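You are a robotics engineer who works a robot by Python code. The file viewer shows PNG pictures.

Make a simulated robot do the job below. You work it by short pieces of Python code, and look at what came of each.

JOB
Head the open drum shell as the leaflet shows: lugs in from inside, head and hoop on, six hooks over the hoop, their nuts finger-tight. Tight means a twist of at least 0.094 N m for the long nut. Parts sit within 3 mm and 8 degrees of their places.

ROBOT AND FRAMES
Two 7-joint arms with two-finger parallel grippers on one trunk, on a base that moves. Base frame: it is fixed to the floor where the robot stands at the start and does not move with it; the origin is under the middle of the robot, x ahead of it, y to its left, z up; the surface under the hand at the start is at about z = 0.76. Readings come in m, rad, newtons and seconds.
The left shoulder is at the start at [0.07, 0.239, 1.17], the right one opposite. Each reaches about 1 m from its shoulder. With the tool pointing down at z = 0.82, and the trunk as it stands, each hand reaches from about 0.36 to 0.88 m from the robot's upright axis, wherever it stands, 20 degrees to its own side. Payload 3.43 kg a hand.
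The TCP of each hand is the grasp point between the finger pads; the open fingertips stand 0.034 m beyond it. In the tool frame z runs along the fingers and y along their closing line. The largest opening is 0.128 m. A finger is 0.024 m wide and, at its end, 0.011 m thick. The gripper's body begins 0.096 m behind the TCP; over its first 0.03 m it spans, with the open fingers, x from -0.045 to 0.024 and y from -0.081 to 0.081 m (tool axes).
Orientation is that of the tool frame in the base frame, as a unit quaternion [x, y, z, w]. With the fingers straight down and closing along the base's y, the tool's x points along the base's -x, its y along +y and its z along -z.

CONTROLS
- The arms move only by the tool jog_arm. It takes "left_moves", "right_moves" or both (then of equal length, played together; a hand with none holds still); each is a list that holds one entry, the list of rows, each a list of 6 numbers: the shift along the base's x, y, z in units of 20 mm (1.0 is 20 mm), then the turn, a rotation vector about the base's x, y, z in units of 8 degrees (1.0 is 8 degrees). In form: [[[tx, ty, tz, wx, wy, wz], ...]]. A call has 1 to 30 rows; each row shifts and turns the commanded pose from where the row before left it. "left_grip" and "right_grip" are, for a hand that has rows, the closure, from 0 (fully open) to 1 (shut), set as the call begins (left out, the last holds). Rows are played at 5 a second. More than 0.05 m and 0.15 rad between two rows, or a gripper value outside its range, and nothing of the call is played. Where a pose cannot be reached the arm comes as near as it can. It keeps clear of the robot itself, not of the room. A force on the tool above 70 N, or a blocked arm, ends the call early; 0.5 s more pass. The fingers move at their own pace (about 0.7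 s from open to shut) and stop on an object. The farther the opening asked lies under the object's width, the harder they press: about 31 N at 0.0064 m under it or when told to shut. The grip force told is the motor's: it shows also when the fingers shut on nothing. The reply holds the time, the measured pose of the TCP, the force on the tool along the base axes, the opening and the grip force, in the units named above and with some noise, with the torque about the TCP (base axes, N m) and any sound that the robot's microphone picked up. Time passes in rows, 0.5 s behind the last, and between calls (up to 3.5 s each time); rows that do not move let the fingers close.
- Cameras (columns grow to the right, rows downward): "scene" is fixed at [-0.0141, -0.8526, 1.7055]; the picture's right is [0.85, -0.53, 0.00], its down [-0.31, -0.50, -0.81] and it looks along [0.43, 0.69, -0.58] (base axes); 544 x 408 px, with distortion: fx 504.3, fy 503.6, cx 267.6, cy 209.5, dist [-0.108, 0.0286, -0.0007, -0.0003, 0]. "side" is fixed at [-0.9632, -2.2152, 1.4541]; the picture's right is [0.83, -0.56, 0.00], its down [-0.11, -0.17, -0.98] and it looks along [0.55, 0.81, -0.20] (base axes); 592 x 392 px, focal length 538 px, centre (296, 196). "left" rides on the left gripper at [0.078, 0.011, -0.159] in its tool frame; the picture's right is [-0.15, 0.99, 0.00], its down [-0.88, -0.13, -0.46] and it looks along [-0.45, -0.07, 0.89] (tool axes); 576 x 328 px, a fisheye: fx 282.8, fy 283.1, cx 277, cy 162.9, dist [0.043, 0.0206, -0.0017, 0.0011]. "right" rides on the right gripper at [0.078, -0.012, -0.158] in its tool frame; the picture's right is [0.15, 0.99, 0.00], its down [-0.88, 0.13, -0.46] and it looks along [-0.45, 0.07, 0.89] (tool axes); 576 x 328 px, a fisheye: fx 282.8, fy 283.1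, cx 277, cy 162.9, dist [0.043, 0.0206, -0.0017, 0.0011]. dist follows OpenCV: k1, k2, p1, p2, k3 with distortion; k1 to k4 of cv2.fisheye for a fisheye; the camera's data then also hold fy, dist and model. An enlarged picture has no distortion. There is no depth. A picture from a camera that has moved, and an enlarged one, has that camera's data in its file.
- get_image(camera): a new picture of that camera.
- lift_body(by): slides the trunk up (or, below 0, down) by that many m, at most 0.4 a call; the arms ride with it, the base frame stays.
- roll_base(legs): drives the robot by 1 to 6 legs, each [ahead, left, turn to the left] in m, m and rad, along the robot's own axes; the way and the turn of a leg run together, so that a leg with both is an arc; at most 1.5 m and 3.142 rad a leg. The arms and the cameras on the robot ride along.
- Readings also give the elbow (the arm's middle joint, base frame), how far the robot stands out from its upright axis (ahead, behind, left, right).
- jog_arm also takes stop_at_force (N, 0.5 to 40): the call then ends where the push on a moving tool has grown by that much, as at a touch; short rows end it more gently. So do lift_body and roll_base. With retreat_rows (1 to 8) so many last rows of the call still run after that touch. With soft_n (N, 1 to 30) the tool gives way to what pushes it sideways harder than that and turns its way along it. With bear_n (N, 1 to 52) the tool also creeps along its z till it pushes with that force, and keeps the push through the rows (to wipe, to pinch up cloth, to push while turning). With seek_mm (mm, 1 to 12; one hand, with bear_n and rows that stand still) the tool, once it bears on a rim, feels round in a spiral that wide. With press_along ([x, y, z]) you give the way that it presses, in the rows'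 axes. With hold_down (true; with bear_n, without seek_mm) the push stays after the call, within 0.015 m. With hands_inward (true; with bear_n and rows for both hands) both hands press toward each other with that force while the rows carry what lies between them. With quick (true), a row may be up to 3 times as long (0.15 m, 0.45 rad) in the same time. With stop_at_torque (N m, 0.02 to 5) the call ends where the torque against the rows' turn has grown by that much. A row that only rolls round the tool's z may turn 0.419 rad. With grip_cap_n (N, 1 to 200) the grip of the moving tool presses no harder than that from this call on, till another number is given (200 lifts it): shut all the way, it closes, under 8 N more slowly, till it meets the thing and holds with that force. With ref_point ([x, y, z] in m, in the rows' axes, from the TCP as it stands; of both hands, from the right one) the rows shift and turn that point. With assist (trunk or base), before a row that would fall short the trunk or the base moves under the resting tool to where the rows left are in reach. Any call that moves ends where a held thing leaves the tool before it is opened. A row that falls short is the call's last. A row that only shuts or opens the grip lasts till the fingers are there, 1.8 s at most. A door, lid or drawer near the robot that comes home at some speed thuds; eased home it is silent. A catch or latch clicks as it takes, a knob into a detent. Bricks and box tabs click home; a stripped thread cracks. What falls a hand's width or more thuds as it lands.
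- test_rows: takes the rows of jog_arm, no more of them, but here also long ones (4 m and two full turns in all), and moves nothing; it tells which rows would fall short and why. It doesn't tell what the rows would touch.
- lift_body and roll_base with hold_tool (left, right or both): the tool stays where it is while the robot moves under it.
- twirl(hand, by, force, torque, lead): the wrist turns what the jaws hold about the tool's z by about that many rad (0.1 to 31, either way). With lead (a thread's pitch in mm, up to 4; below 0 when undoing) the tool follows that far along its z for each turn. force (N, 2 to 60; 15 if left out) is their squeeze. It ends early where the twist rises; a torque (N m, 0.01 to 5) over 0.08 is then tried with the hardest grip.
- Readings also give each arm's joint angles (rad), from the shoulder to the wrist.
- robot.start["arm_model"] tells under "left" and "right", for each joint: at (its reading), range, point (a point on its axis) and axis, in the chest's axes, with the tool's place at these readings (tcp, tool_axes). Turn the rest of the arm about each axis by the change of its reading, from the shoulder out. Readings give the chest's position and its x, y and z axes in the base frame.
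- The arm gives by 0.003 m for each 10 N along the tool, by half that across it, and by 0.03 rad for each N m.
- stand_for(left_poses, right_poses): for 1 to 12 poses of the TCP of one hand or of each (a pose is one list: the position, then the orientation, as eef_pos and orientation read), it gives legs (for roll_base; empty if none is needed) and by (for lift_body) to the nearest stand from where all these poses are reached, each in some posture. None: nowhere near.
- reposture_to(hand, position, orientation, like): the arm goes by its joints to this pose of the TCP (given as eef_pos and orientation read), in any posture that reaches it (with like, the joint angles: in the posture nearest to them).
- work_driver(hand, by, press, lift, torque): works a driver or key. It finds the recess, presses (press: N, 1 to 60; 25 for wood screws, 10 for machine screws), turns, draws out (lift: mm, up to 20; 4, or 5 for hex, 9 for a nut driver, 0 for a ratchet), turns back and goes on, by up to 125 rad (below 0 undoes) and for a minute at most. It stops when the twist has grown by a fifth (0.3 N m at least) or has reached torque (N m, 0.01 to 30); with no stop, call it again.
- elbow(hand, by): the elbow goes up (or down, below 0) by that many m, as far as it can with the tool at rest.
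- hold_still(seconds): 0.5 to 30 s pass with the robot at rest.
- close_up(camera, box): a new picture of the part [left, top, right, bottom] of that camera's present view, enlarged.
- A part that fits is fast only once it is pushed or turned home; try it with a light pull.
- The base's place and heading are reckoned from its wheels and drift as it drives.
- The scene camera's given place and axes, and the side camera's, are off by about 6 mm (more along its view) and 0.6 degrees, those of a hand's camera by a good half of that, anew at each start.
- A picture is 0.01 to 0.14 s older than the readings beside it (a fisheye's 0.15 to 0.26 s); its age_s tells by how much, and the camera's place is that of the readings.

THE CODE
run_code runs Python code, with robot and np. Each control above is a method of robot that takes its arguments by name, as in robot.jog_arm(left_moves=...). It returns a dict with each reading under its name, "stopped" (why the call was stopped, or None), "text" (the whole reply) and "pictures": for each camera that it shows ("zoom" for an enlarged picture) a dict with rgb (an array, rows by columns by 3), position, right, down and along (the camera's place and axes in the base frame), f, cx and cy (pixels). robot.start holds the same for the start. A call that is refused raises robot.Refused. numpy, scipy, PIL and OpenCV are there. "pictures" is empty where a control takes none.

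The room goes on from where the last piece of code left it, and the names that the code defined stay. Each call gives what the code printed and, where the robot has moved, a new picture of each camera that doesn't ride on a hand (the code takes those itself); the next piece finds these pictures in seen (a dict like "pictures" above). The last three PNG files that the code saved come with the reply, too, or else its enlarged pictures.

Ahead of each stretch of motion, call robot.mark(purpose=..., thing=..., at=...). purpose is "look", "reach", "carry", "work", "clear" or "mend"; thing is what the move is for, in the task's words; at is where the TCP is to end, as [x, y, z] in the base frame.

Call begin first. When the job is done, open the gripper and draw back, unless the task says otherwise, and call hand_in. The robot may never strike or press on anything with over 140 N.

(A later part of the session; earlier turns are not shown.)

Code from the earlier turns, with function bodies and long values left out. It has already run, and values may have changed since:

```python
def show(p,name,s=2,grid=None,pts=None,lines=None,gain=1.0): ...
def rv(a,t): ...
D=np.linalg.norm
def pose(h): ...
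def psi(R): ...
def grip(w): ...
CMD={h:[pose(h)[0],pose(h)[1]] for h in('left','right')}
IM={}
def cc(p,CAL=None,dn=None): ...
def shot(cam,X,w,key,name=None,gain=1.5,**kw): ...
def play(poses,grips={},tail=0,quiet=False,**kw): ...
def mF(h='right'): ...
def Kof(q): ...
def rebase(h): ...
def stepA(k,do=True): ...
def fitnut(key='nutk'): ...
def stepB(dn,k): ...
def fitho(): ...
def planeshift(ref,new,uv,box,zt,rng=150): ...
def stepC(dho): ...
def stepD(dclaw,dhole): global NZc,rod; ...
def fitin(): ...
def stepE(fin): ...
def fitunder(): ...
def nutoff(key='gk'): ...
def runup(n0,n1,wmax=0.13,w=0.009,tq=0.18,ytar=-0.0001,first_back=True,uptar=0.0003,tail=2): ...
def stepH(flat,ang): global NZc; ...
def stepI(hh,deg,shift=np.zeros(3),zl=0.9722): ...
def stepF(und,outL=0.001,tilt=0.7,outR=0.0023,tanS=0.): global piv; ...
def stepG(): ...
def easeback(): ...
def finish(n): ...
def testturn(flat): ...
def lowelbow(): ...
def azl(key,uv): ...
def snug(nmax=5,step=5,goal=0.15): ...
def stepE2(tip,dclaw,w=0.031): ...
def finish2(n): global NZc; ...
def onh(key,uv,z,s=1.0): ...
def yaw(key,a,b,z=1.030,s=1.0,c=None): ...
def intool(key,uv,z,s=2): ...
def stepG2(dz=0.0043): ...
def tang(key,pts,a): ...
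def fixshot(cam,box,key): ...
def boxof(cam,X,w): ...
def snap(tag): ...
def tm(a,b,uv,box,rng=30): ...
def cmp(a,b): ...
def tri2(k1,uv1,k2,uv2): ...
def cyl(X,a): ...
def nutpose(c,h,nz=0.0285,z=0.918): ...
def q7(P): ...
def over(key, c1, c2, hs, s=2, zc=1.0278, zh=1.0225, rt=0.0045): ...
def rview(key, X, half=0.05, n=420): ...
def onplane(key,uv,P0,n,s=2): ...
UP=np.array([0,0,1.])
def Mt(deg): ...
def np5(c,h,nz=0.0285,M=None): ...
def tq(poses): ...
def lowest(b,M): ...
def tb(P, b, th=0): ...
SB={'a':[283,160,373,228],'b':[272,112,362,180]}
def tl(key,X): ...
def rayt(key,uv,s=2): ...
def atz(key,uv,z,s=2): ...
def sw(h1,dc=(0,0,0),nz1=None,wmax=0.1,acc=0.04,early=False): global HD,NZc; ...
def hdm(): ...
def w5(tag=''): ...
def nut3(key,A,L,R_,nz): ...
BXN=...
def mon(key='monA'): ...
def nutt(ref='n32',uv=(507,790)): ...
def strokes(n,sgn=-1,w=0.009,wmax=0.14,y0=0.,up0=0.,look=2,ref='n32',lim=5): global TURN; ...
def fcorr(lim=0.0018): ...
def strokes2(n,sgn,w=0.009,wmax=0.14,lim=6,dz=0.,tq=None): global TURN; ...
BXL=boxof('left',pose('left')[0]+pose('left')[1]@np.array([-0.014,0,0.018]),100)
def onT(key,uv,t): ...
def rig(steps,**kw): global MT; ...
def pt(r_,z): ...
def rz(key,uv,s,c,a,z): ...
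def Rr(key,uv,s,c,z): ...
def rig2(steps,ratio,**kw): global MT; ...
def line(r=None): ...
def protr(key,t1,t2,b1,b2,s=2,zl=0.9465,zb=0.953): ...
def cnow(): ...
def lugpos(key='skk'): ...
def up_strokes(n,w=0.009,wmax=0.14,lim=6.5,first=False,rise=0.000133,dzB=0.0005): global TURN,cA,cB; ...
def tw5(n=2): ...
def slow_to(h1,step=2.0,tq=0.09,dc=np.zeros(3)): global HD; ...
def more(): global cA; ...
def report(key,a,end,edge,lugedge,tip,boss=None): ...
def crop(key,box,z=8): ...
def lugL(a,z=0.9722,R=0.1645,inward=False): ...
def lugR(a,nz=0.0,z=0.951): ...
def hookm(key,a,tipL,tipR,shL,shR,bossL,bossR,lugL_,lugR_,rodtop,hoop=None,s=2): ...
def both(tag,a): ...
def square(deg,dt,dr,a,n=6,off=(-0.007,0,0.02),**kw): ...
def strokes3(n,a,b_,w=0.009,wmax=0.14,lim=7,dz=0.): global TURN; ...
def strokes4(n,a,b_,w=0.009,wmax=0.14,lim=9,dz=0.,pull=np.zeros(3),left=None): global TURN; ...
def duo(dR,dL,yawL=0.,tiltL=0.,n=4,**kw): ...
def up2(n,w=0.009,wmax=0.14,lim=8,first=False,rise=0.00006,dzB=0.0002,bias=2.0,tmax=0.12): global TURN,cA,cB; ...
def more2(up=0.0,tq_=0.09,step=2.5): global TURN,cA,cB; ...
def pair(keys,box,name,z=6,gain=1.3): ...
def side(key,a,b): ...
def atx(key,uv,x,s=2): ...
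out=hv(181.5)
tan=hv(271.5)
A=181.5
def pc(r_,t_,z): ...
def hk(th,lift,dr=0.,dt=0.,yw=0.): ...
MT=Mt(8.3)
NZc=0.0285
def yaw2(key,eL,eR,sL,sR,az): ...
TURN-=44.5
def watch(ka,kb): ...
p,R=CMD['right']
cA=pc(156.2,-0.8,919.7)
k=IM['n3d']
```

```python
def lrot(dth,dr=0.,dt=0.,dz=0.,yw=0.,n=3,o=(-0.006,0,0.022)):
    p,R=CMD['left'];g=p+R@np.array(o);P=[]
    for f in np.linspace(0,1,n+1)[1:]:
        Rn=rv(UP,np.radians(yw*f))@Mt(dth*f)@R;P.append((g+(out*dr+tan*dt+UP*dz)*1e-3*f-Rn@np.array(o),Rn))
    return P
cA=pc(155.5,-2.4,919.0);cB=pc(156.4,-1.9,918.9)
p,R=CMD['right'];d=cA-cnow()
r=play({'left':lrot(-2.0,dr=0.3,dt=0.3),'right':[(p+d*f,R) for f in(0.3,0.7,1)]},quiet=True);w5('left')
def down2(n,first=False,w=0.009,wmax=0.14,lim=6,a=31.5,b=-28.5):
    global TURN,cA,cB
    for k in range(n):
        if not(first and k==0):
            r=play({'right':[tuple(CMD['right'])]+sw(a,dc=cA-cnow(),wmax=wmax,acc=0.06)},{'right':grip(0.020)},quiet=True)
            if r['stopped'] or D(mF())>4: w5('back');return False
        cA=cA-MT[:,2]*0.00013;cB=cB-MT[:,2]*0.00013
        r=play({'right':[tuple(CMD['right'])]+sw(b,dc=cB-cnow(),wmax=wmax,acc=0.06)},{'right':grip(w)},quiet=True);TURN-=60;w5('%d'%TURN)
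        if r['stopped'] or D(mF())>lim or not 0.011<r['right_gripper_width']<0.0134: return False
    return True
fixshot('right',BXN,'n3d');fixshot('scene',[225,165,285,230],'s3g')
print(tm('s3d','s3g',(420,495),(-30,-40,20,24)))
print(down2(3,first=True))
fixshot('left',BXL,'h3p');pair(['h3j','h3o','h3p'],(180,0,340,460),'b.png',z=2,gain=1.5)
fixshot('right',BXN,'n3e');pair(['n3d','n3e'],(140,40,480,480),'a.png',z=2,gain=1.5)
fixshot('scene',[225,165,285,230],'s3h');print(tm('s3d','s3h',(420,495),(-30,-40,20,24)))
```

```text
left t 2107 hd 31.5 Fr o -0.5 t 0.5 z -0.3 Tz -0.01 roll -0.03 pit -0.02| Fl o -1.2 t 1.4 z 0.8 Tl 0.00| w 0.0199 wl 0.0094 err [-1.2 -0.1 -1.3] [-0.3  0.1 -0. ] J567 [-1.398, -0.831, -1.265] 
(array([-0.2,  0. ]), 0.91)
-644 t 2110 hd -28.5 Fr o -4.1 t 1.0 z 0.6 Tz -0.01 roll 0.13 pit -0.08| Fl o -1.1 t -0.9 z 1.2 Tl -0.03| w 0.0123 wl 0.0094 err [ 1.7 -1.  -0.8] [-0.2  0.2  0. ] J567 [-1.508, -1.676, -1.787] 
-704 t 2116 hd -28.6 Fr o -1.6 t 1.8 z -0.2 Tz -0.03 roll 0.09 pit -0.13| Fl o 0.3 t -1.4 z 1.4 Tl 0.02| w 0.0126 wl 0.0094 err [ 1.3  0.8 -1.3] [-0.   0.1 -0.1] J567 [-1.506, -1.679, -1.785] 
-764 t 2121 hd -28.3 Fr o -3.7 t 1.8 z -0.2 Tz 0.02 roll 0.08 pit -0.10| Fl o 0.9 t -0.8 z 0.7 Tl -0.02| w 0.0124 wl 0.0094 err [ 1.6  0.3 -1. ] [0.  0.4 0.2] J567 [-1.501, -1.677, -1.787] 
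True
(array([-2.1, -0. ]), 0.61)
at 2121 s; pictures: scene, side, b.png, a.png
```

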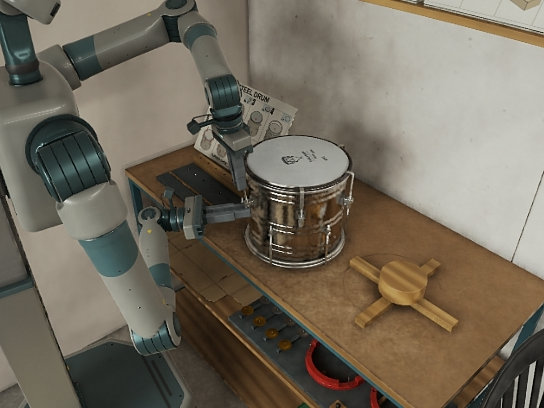

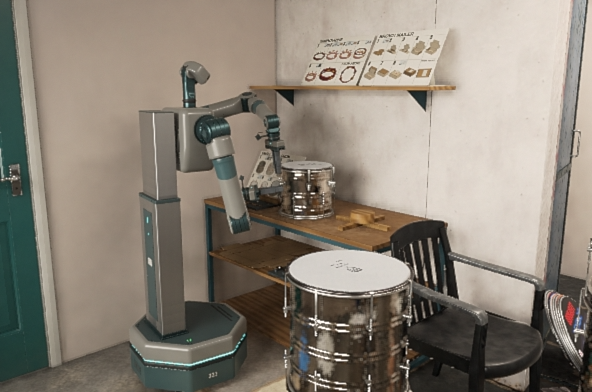

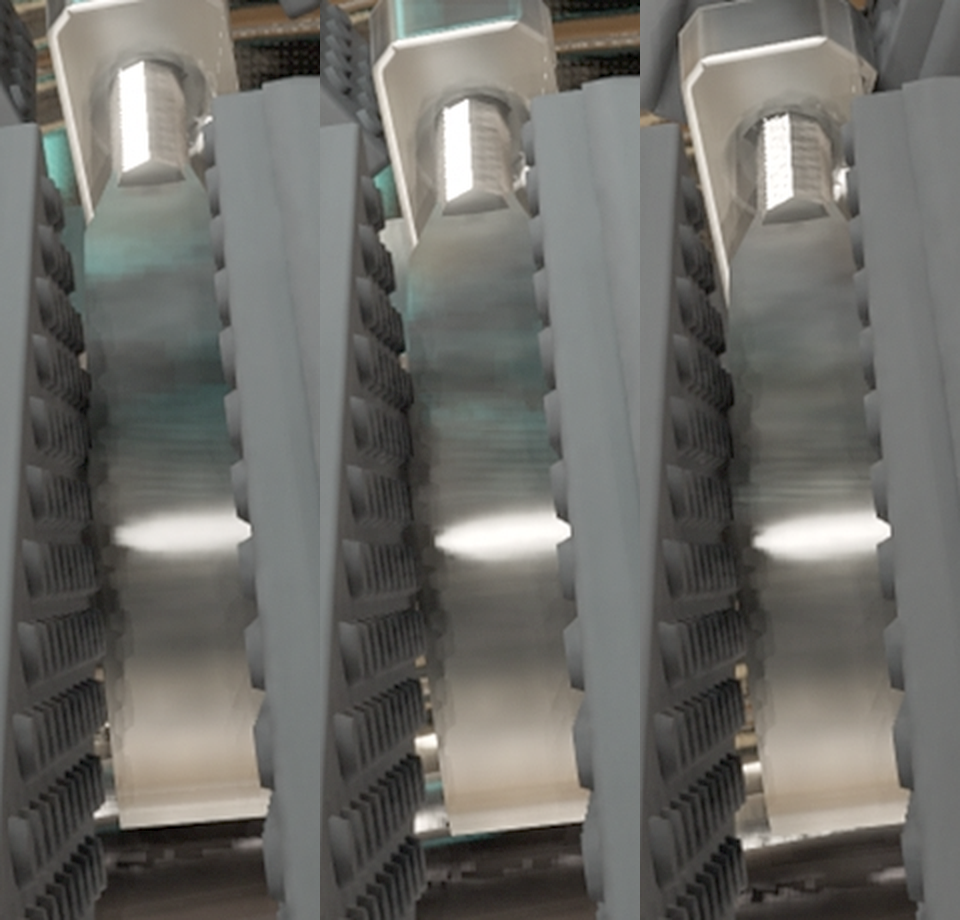

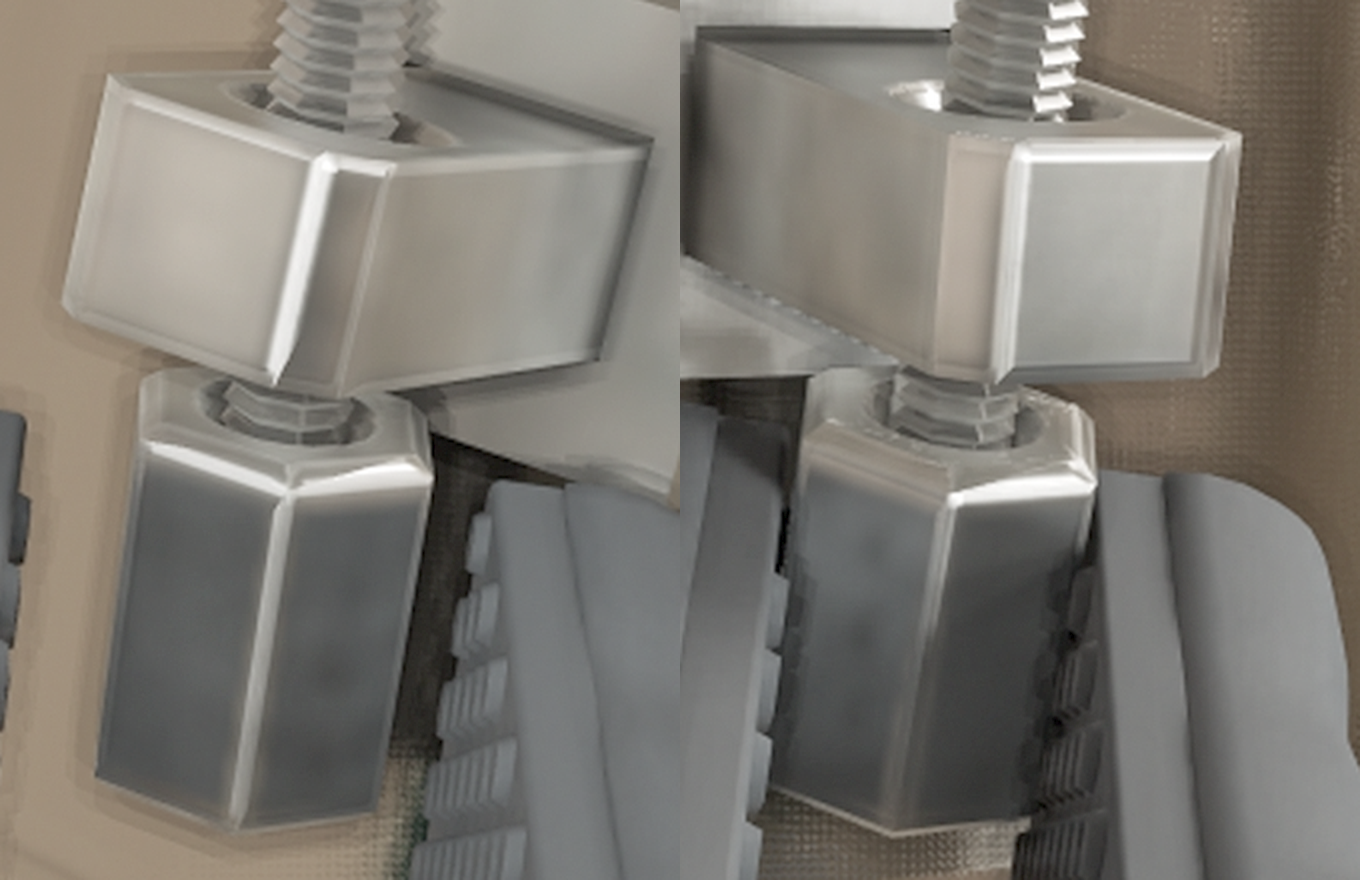

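```python
cB=cB-out*0.0005+tan*0.0003
print(down2(4))
fixshot('left',BXL,'h3q');pair(['h3j','h3p','h3q'],(180,0,340,460),'b.png',z=2,gain=1.5)
fixshot('right',BXN,'n3f');show(cc(IM['n3f']),'a.png',s=2,gain=1.5)
fixshot('scene',[225,165,285,230],'s3h');pair(['s3d','s3h'],(170,50,300,330),'c.png',z=4)
fixshot('scene',SB['a'],'mA1');fixshot('scene',SB['b'],'mB1');watch('mA1','mB1')
```

```text
-824 t 2128 hd -28.9 Fr o -2.9 t 1.5 z -0.1 Tz 0.04 roll 0.20 pit -0.05| Fl o 0.3 t -2.5 z 0.3 Tl 0.01| w 0.0128 wl 0.0094 err [ 0.3  0.7 -2.2] [-0.1  0.2 -0.4] J567 [-1.501, -1.689, -1.787] 
-884 t 2134 hd -28.6 Fr o -1.1 t 0.8 z -0.5 Tz -0.03 roll 0.21 pit -0.02| Fl o -0.4 t -1.6 z 1.3 Tl -0.01| w 0.0124 wl 0.0094 err [ 1.1  0.2 -1.2] [-0.   0.1 -0.1] J567 [-1.496, -1.695, -1.785] 
-944 t 2140 hd -28.6 Fr o -0.8 t 1.7 z 0.1 Tz 0.02 roll 0.12 pit -0.07| Fl o 0.9 t -0.7 z 1.1 Tl -0.01| w 0.0121 wl 0.0094 err [ 0.5 -0.4 -1.7] [ 0.   0.3 -0.1] J567 [-1.496, -1.689, -1.787] 
-1004 t 2146 hd -28.6 Fr o -1.8 t 1.8 z 1.1 Tz 0.01 roll 0.15 pit 0.01| Fl o 0.1 t -0.9 z -1.3 Tl 0.03| w 0.0123 wl 0.0094 err [ 1.4  1.1 -1.2] [ 0.   0.3 -0.1] J567 [-1.496, -1.691, -1.785] 
True
h4 claw [ 0.1 -0.1] 0.98 | h4 lug [-2.   0.5] 0.92 | h4 boss [-0.8  0.2] 0.89 | h5 claw [ 1.3 -0.4] 0.97 | h5 lug [0.5 0.1] 0.96 | h5 boss [-0. -0.] 0.97 | h6 claw [1.6 0.3] 0.97 | h1 claw [ 0.9 -0.3] 0.98 |
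at 2146 s; pictures: scene, side, b.png, a.png, c.png
```

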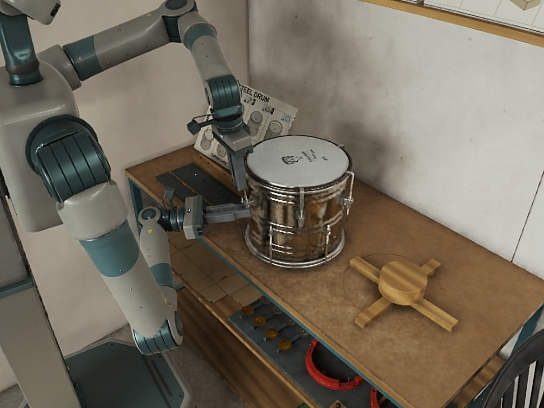

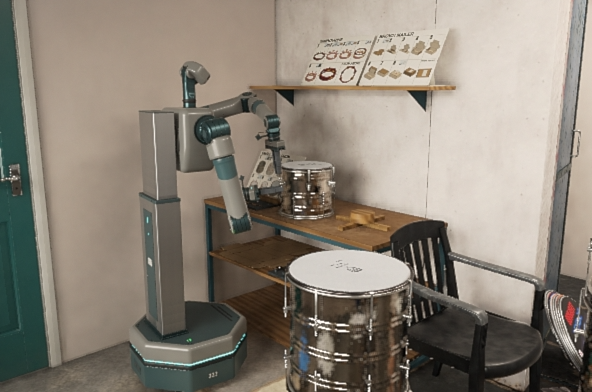

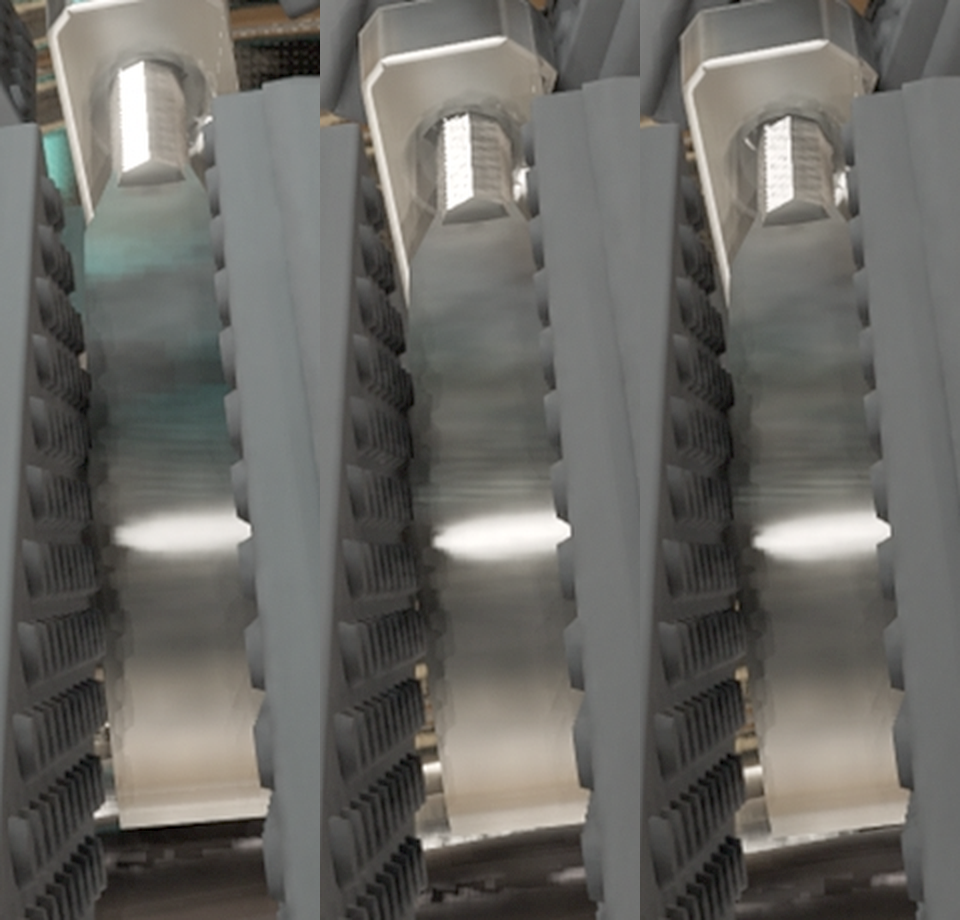

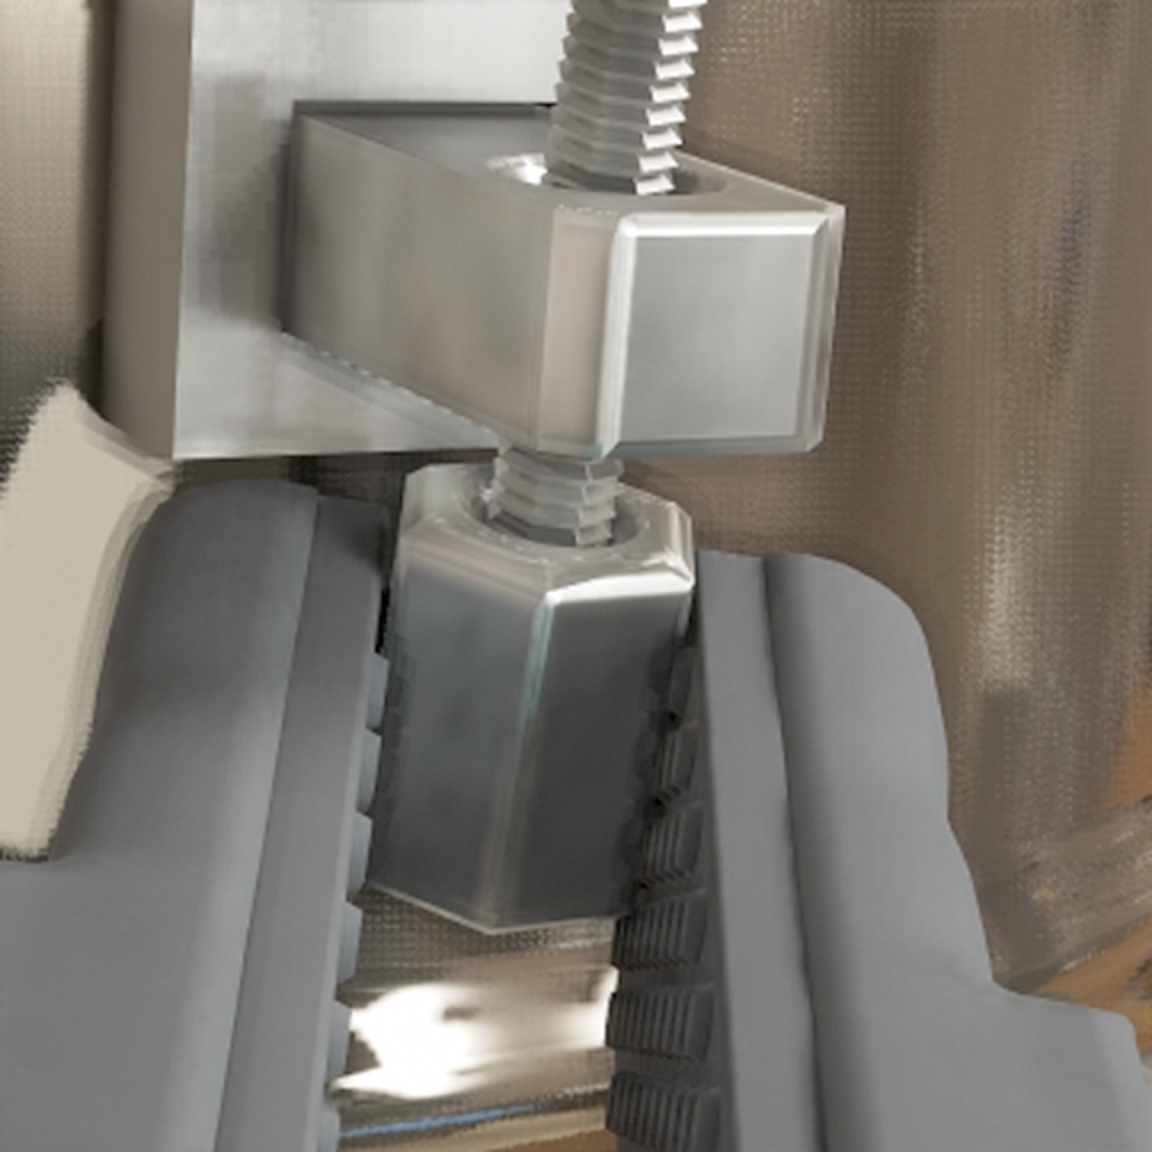

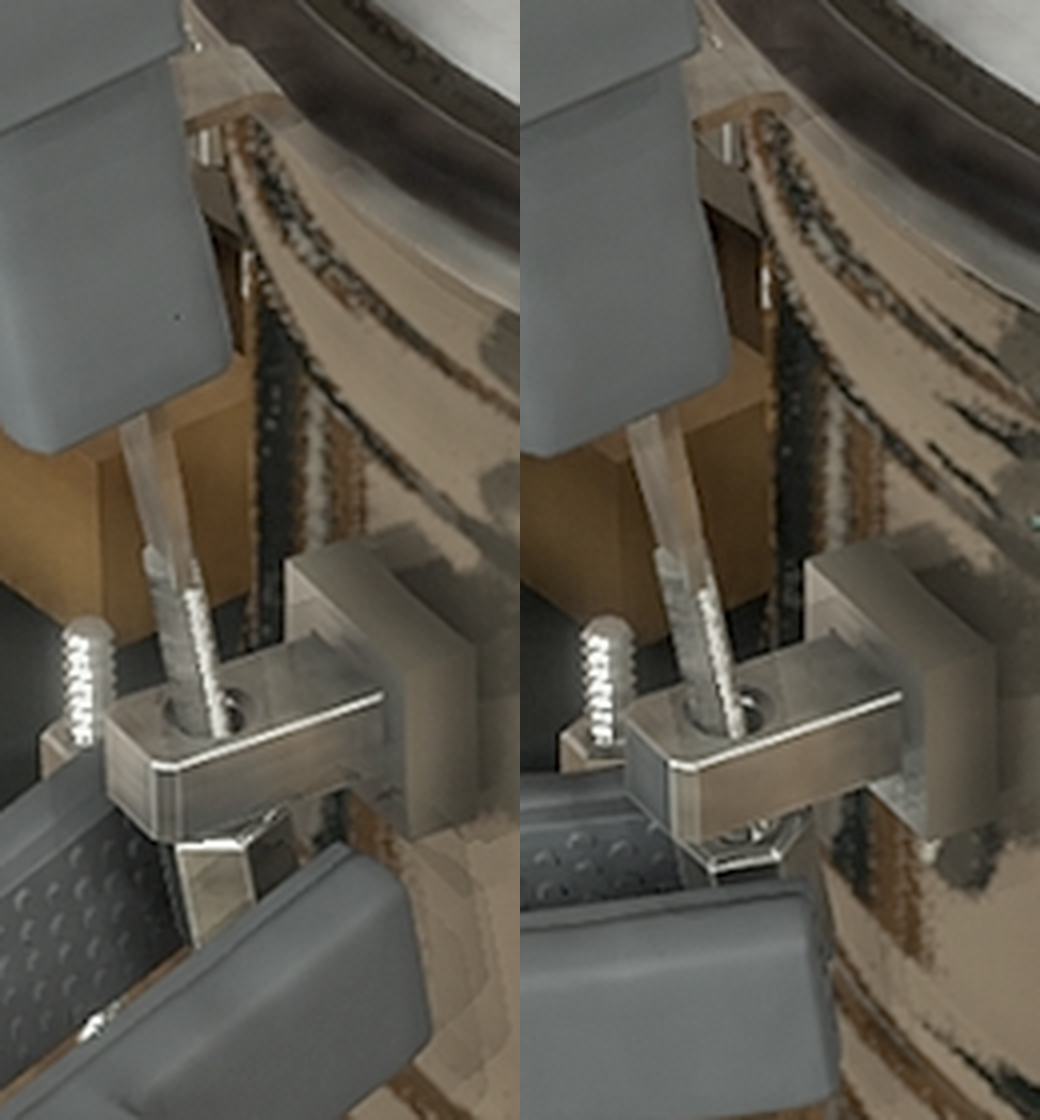

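```python
pl_,Rl_=CMD['left'];pr_,Rr_=CMD['right'];axh=Mt(9.0)@UP
robot.mark(purpose='mend',thing='claw of hook 3, over the hoop',at=list(map(float,pl_+axh*0.006-out*0.018)))
fs=[0,0,0.15,0.4,0.65,0.85,1.0]
r=play({'left':[(pl_+(axh*0.006-out*0.0003)*f,Rl_) for f in fs],'right':[(pr_+axh*0.0025*f,Rr_) for f in fs]},{'right':grip(0.022)},tail=2,quiet=True);w5('lift')
print(r['left_ft_torque'])
fixshot('right',BXN,'n3f');show(cc(IM['n3f']),'a.png',s=2,gain=1.5)
fixshot('scene',[238,164,260,181],'s3e');show(cc(IM['s3e']),'b.png',s=2,gain=1.4)
shot('right',pc(152,0,1026),60,'h3l','c.png')
```

```text
lift t 2148 hd -28.5 Fr o -0.0 t -0.1 z 0.1 Tz 0.02 roll 0.01 pit 0.01| Fl o -0.4 t -0.1 z -3.2 Tl 0.00| w 0.0224 wl 0.0094 err [ 0.9  2.2 -0.4] [-0.2  0.  -0. ] J567 [-1.499, -1.691, -1.794] 
[0.01, 0.04, 0.0]
at 2148 s; pictures: scene, side, a.png, b.png, c.png
```

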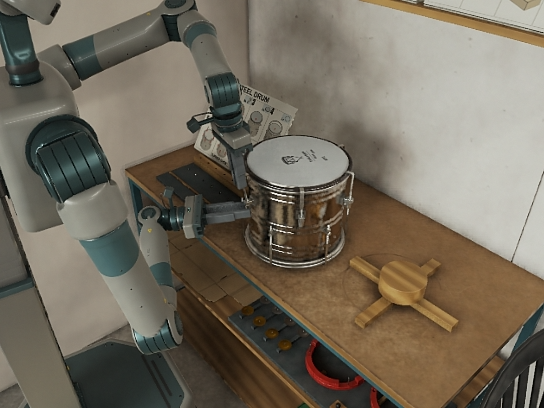

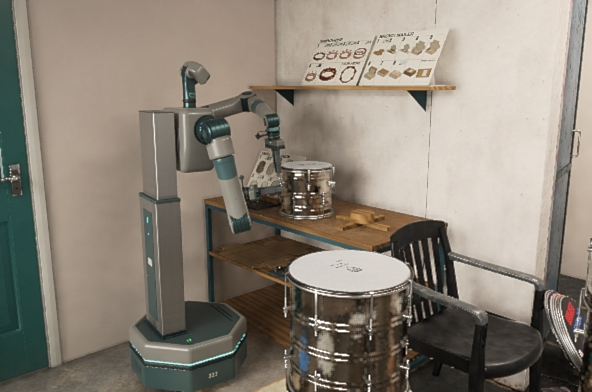

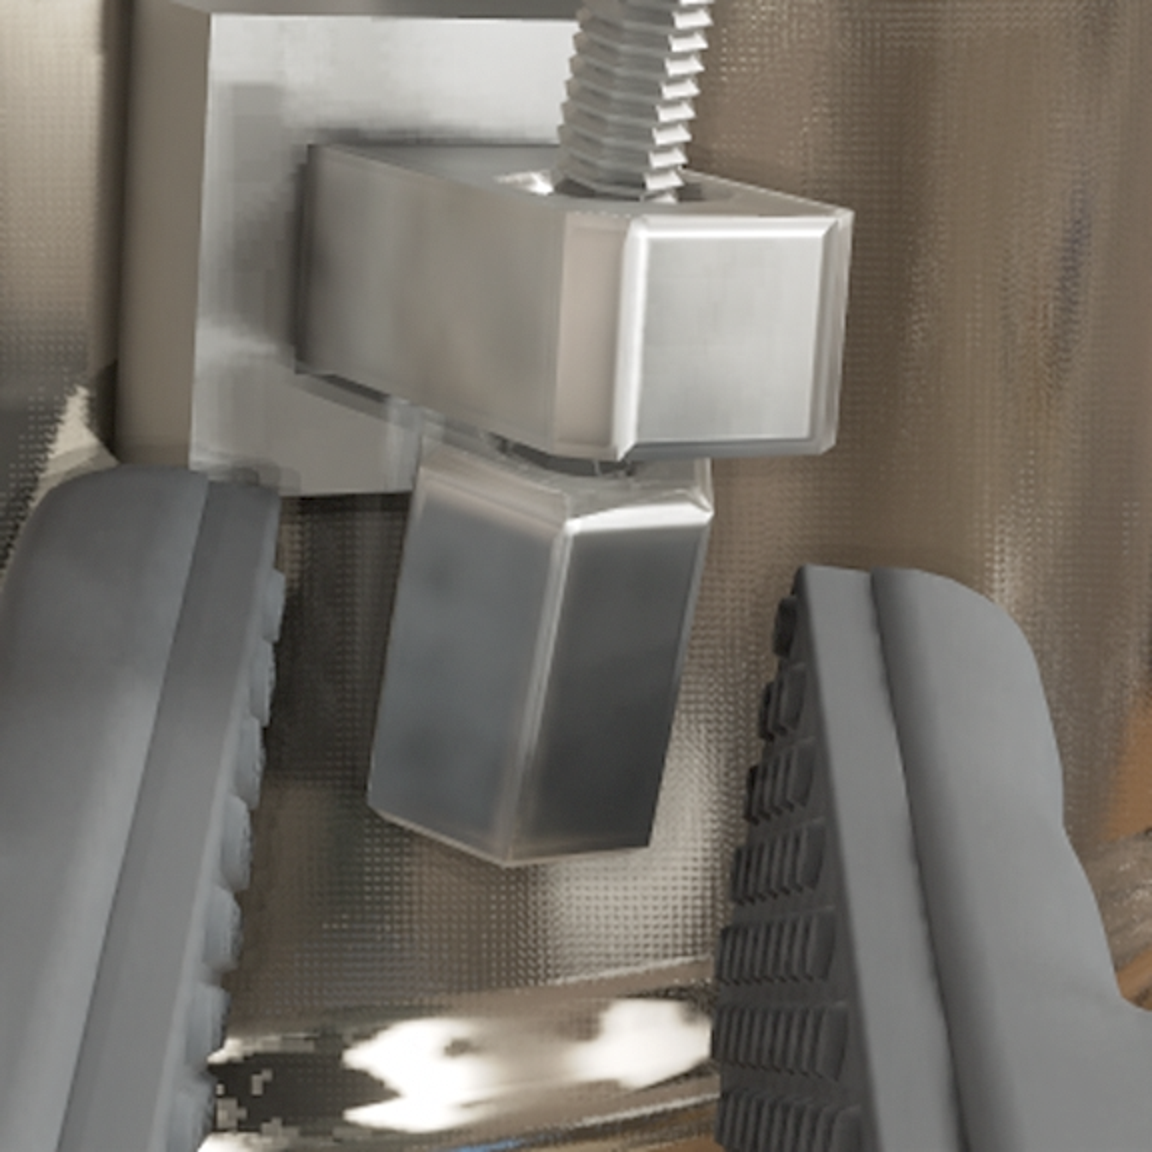

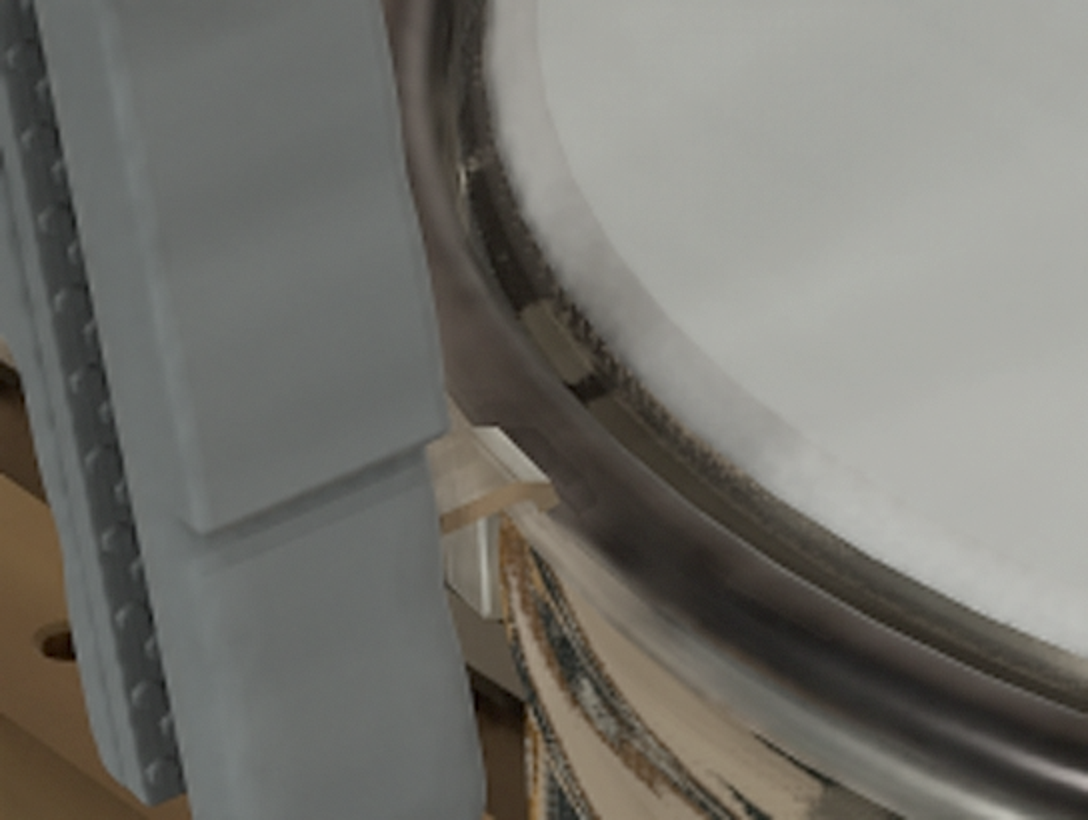

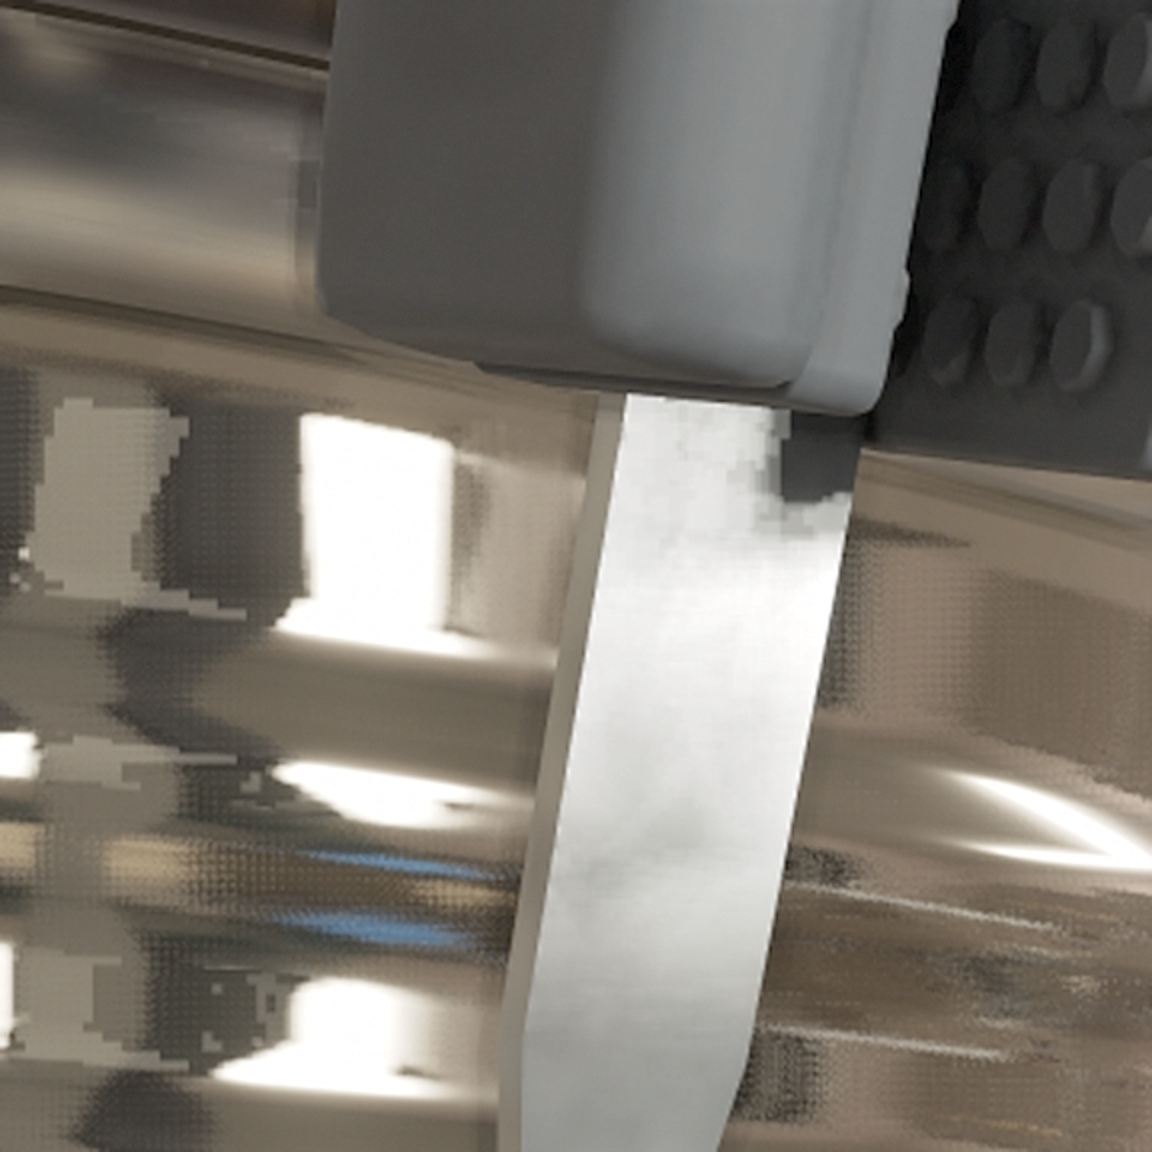

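```python
pl_,Rl_=CMD['left'];pr_,Rr_=CMD['right'];cR=cnow();piv=pc(151.8,-1,938.3)
def swing(d):
    Q=Mt(d);sh=out*0.0009*min(1,-d/6)
    return (piv+Q@(pl_-piv)+sh,Q@Rl_),(piv+Q@(pr_-piv)+sh,Q@Rr_)
ds=[-0.4,-1.2,-2.1,-3,-3.9,-4.8,-5.7,-6.6,-7.4,-8.0,-8.3]
r=play({'left':[swing(d)[0] for d in ds],'right':[swing(d)[1] for d in ds]},tail=2,quiet=True,stop_at_force=5)
if not r['stopped']: MT=np.eye(3)
w5('swing');print(r['left_ft_torque'])
fixshot('left',BXL,'h3r');show(cc(IM['h3r']),'a.png',s=2,gain=1.5)
fixshot('scene',[238,164,260,181],'s3e');show(cc(IM['s3e']),'b.png',s=2,gain=1.4)
fixshot('right',BXN,'n3g');show(cc(IM['n3g']),'c.png',s=2,gain=1.5)
```

```text
swing t 2151 hd -28.3 Fr o 0.0 t 0.0 z 0.2 Tz -0.05 roll 0.01 pit 0.02| Fl o -1.0 t -0.3 z -3.4 Tl -0.02| w 0.0224 wl 0.0094 err [ 1.4  1.1 -1.9] [-0.3  0.2  0.2] J567 [-1.422, -1.66, -1.967] 
[0.03, 0.02, -0.02]
at 2151 s; pictures: scene, side, a.png, b.png, c.png
```

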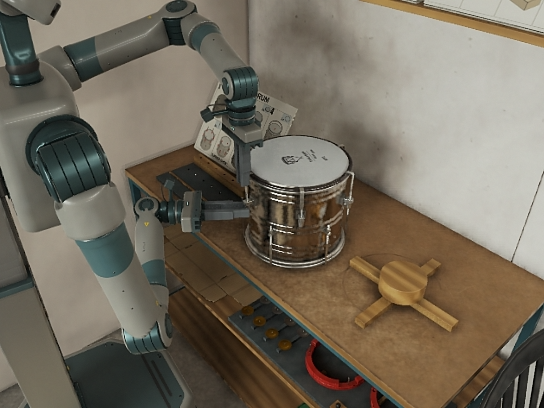

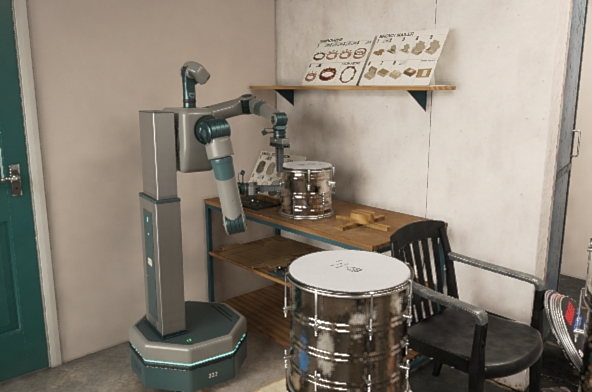

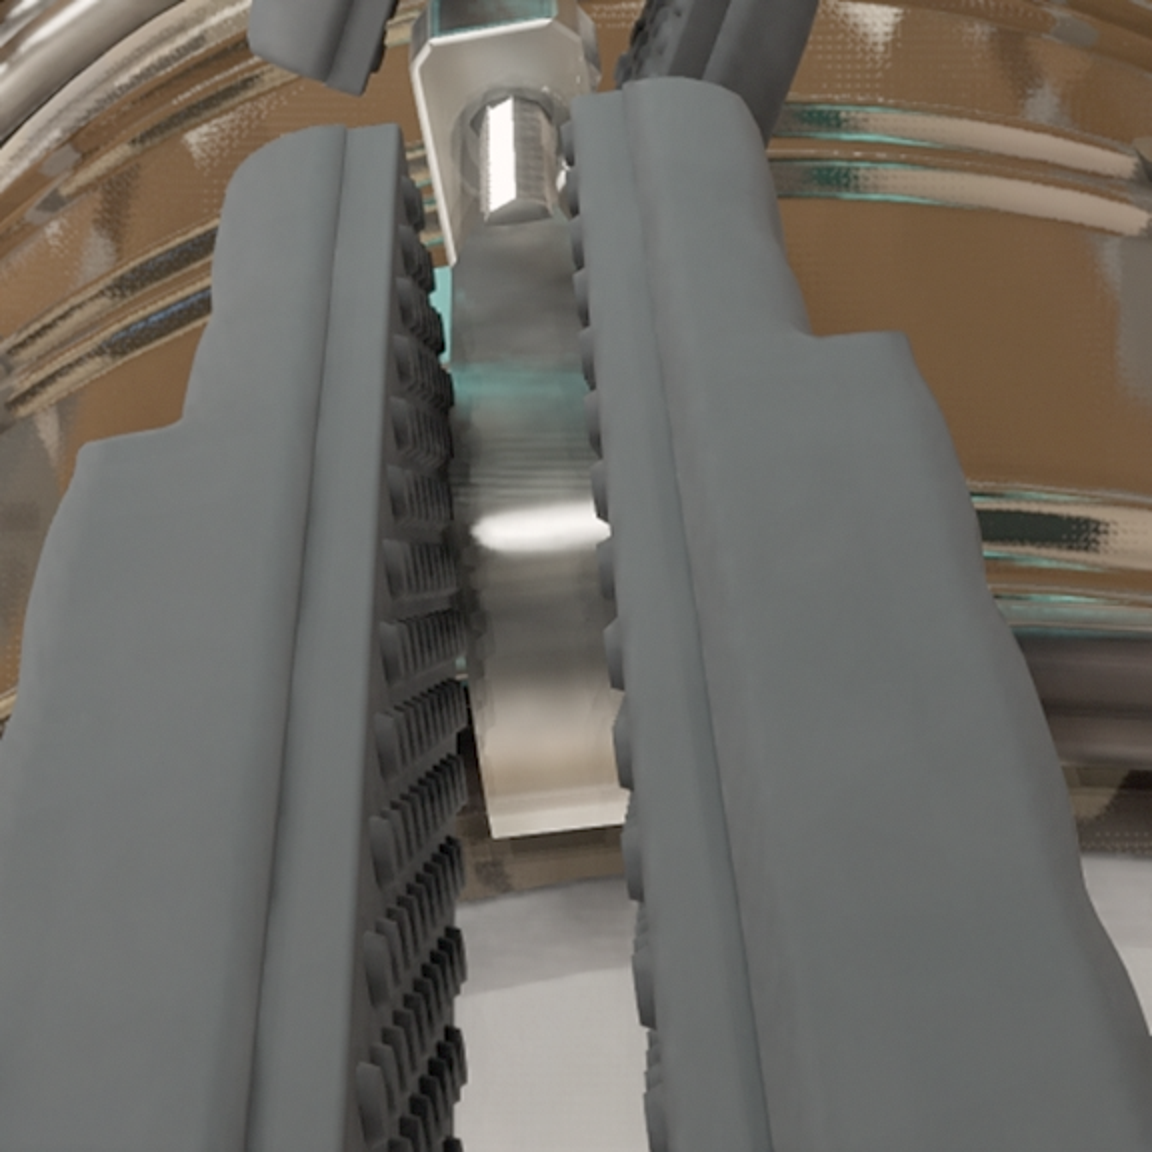

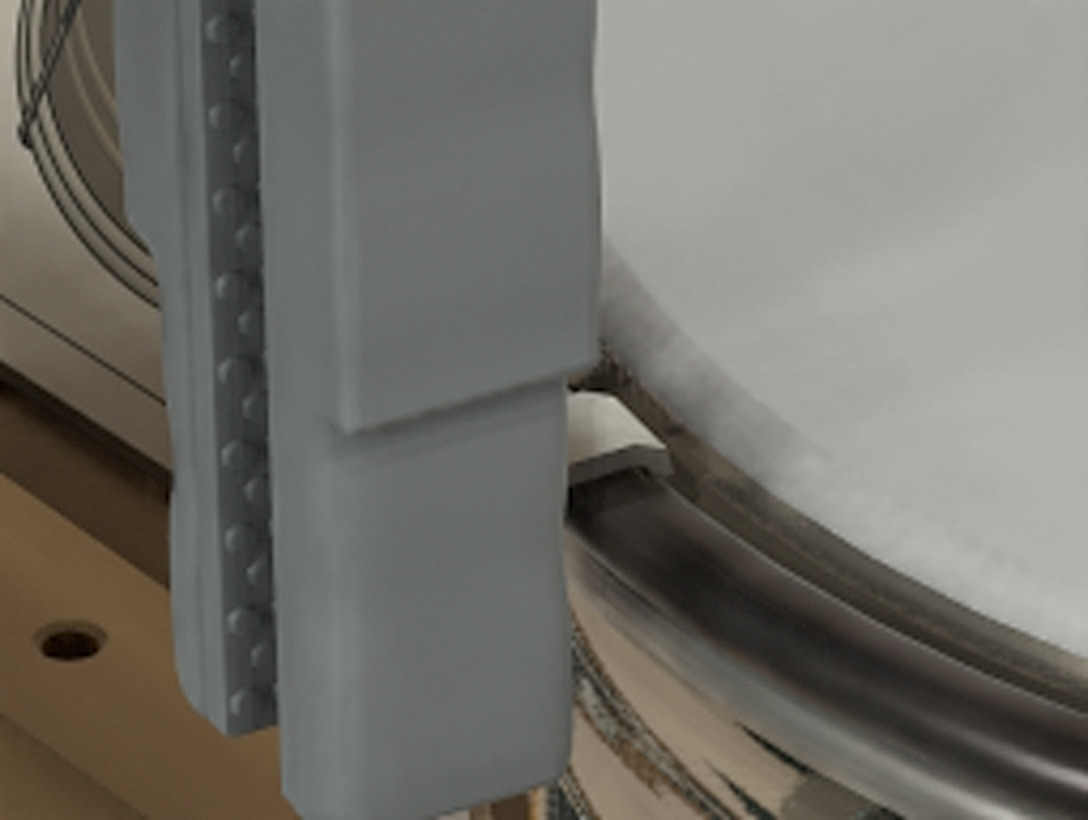

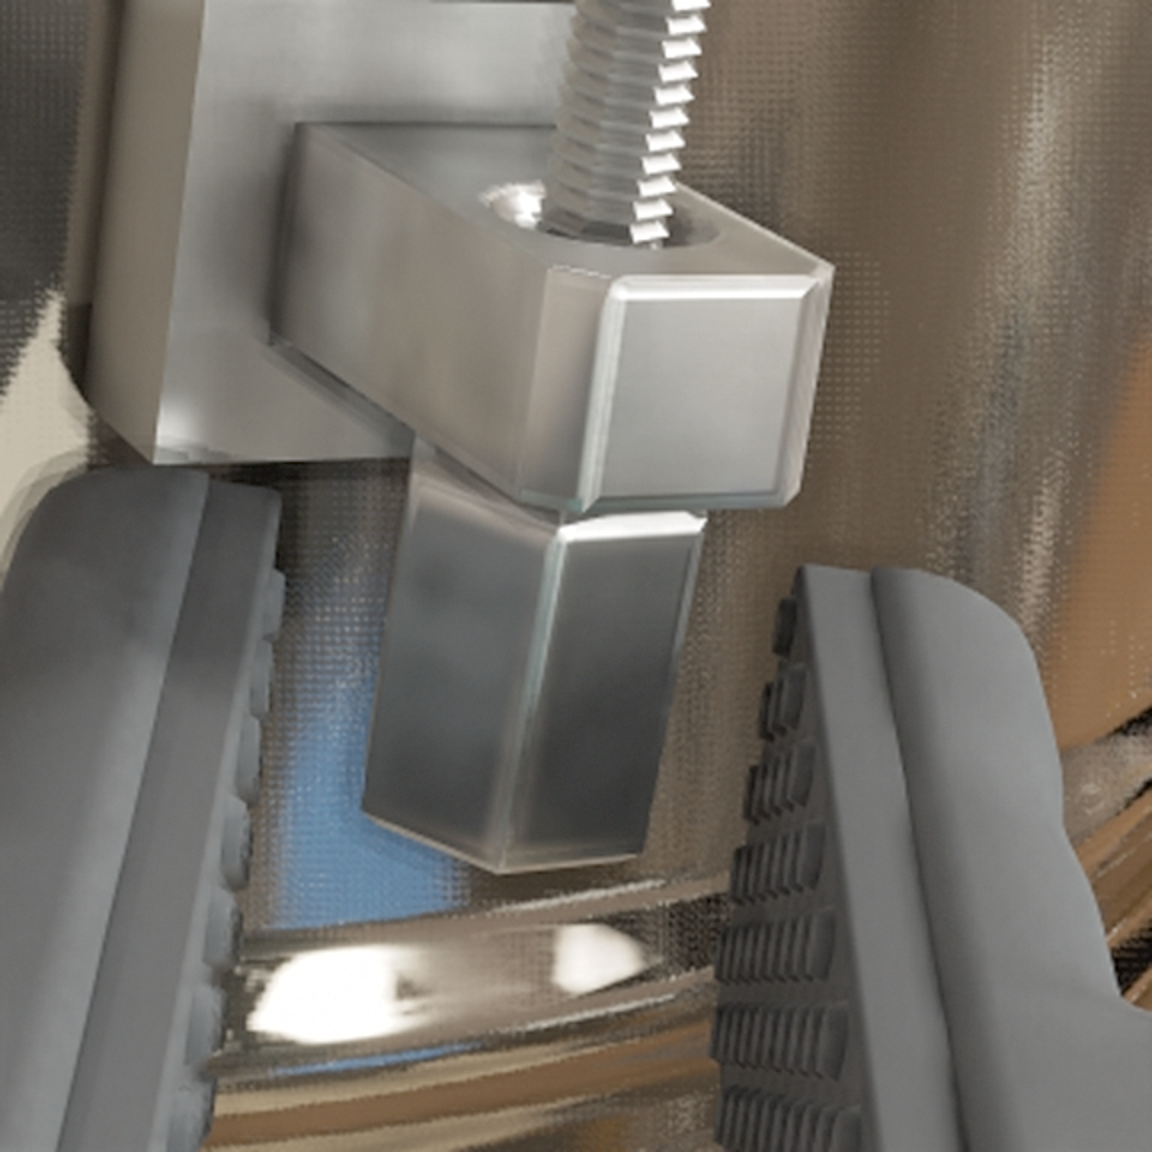

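```python
k=IM['h3r'];print('tcp',cyl(k['tcp'],A),'cmd',cyl(CMD['left'][0],A),'tilt',np.degrees(np.arcsin(-k['R'][:,2]@out)),'psi',psi(k['R']))
for nme,uv,z in[('endL',(493,838),0.0125),('endR',(625,824),0.0125),('edge',(468,680),0.0105),('rodtop',(519,215),0.069)]:
    X=atz('h3r',uv,z);print(nme,(X*1e3).round(1),cyl(k['tcp']+k['R']@X,A))
for nme,uv,z in[('tipL',(431,42),0.9485),('tipR',(555,19),0.9485),('lug edge out',(417,72),0.9485),('lug at boss',(453,262),0.9475),('holeL',(452,140),0.948),('holeR',(574,120),0.948),('head edge',(560,885),1.022)]:
    print(nme,cyl(onh('h3r',uv,z,2),A))
nut3('n3g',(501,873),(363,810),(642,853),NZc)
print('c',cyl(cnow(),A))
fixshot('scene',[225,165,285,230],'s3h');print(tm('s3d','s3h',(420,495),(-30,-40,20,24)));pair(['s3d','s3h'],(170,50,300,330),'c.png',z=4)
```

```text
tcp r 167.8 t -4.5 z 1039.0 cmd r 168.1 t -0.9 z 1040.9 tilt -0.360391978556287 psi -1.8804064032064223
endL [-28.   -5.5  12.5] r 140.2 t 2.6 z 1026.3
endR [-28.2   2.7  12.5] r 139.5 t -5.6 z 1026.3
edge [-15.7  -5.2  10.5] r 152.5 t 1.6 z 1028.4
rodtop [-8.3 -0.2 69. ] r 159.9 t -4.0 z 969.9
tipL r 168.1 t 1.2 z 948.5
tipR r 167.9 t -8.9 z 948.5
lug edge out r 165.9 t 2.8 z 948.5
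lug at boss r 149.0 t 3.5 z 947.5
holeL r 159.5 t 1.3 z 948.0
holeR r 159.1 t -8.7 z 948.0
head edge r 133.4 t -0.4 z 1022.0
n3g x -0.2 y 0.0 AF 12.92 front y 0.2
c r 159.6 t -1.6 z 921.3
(array([-0.2, -7.7]), 0.57)
at 2151 s; pictures: c.png
```

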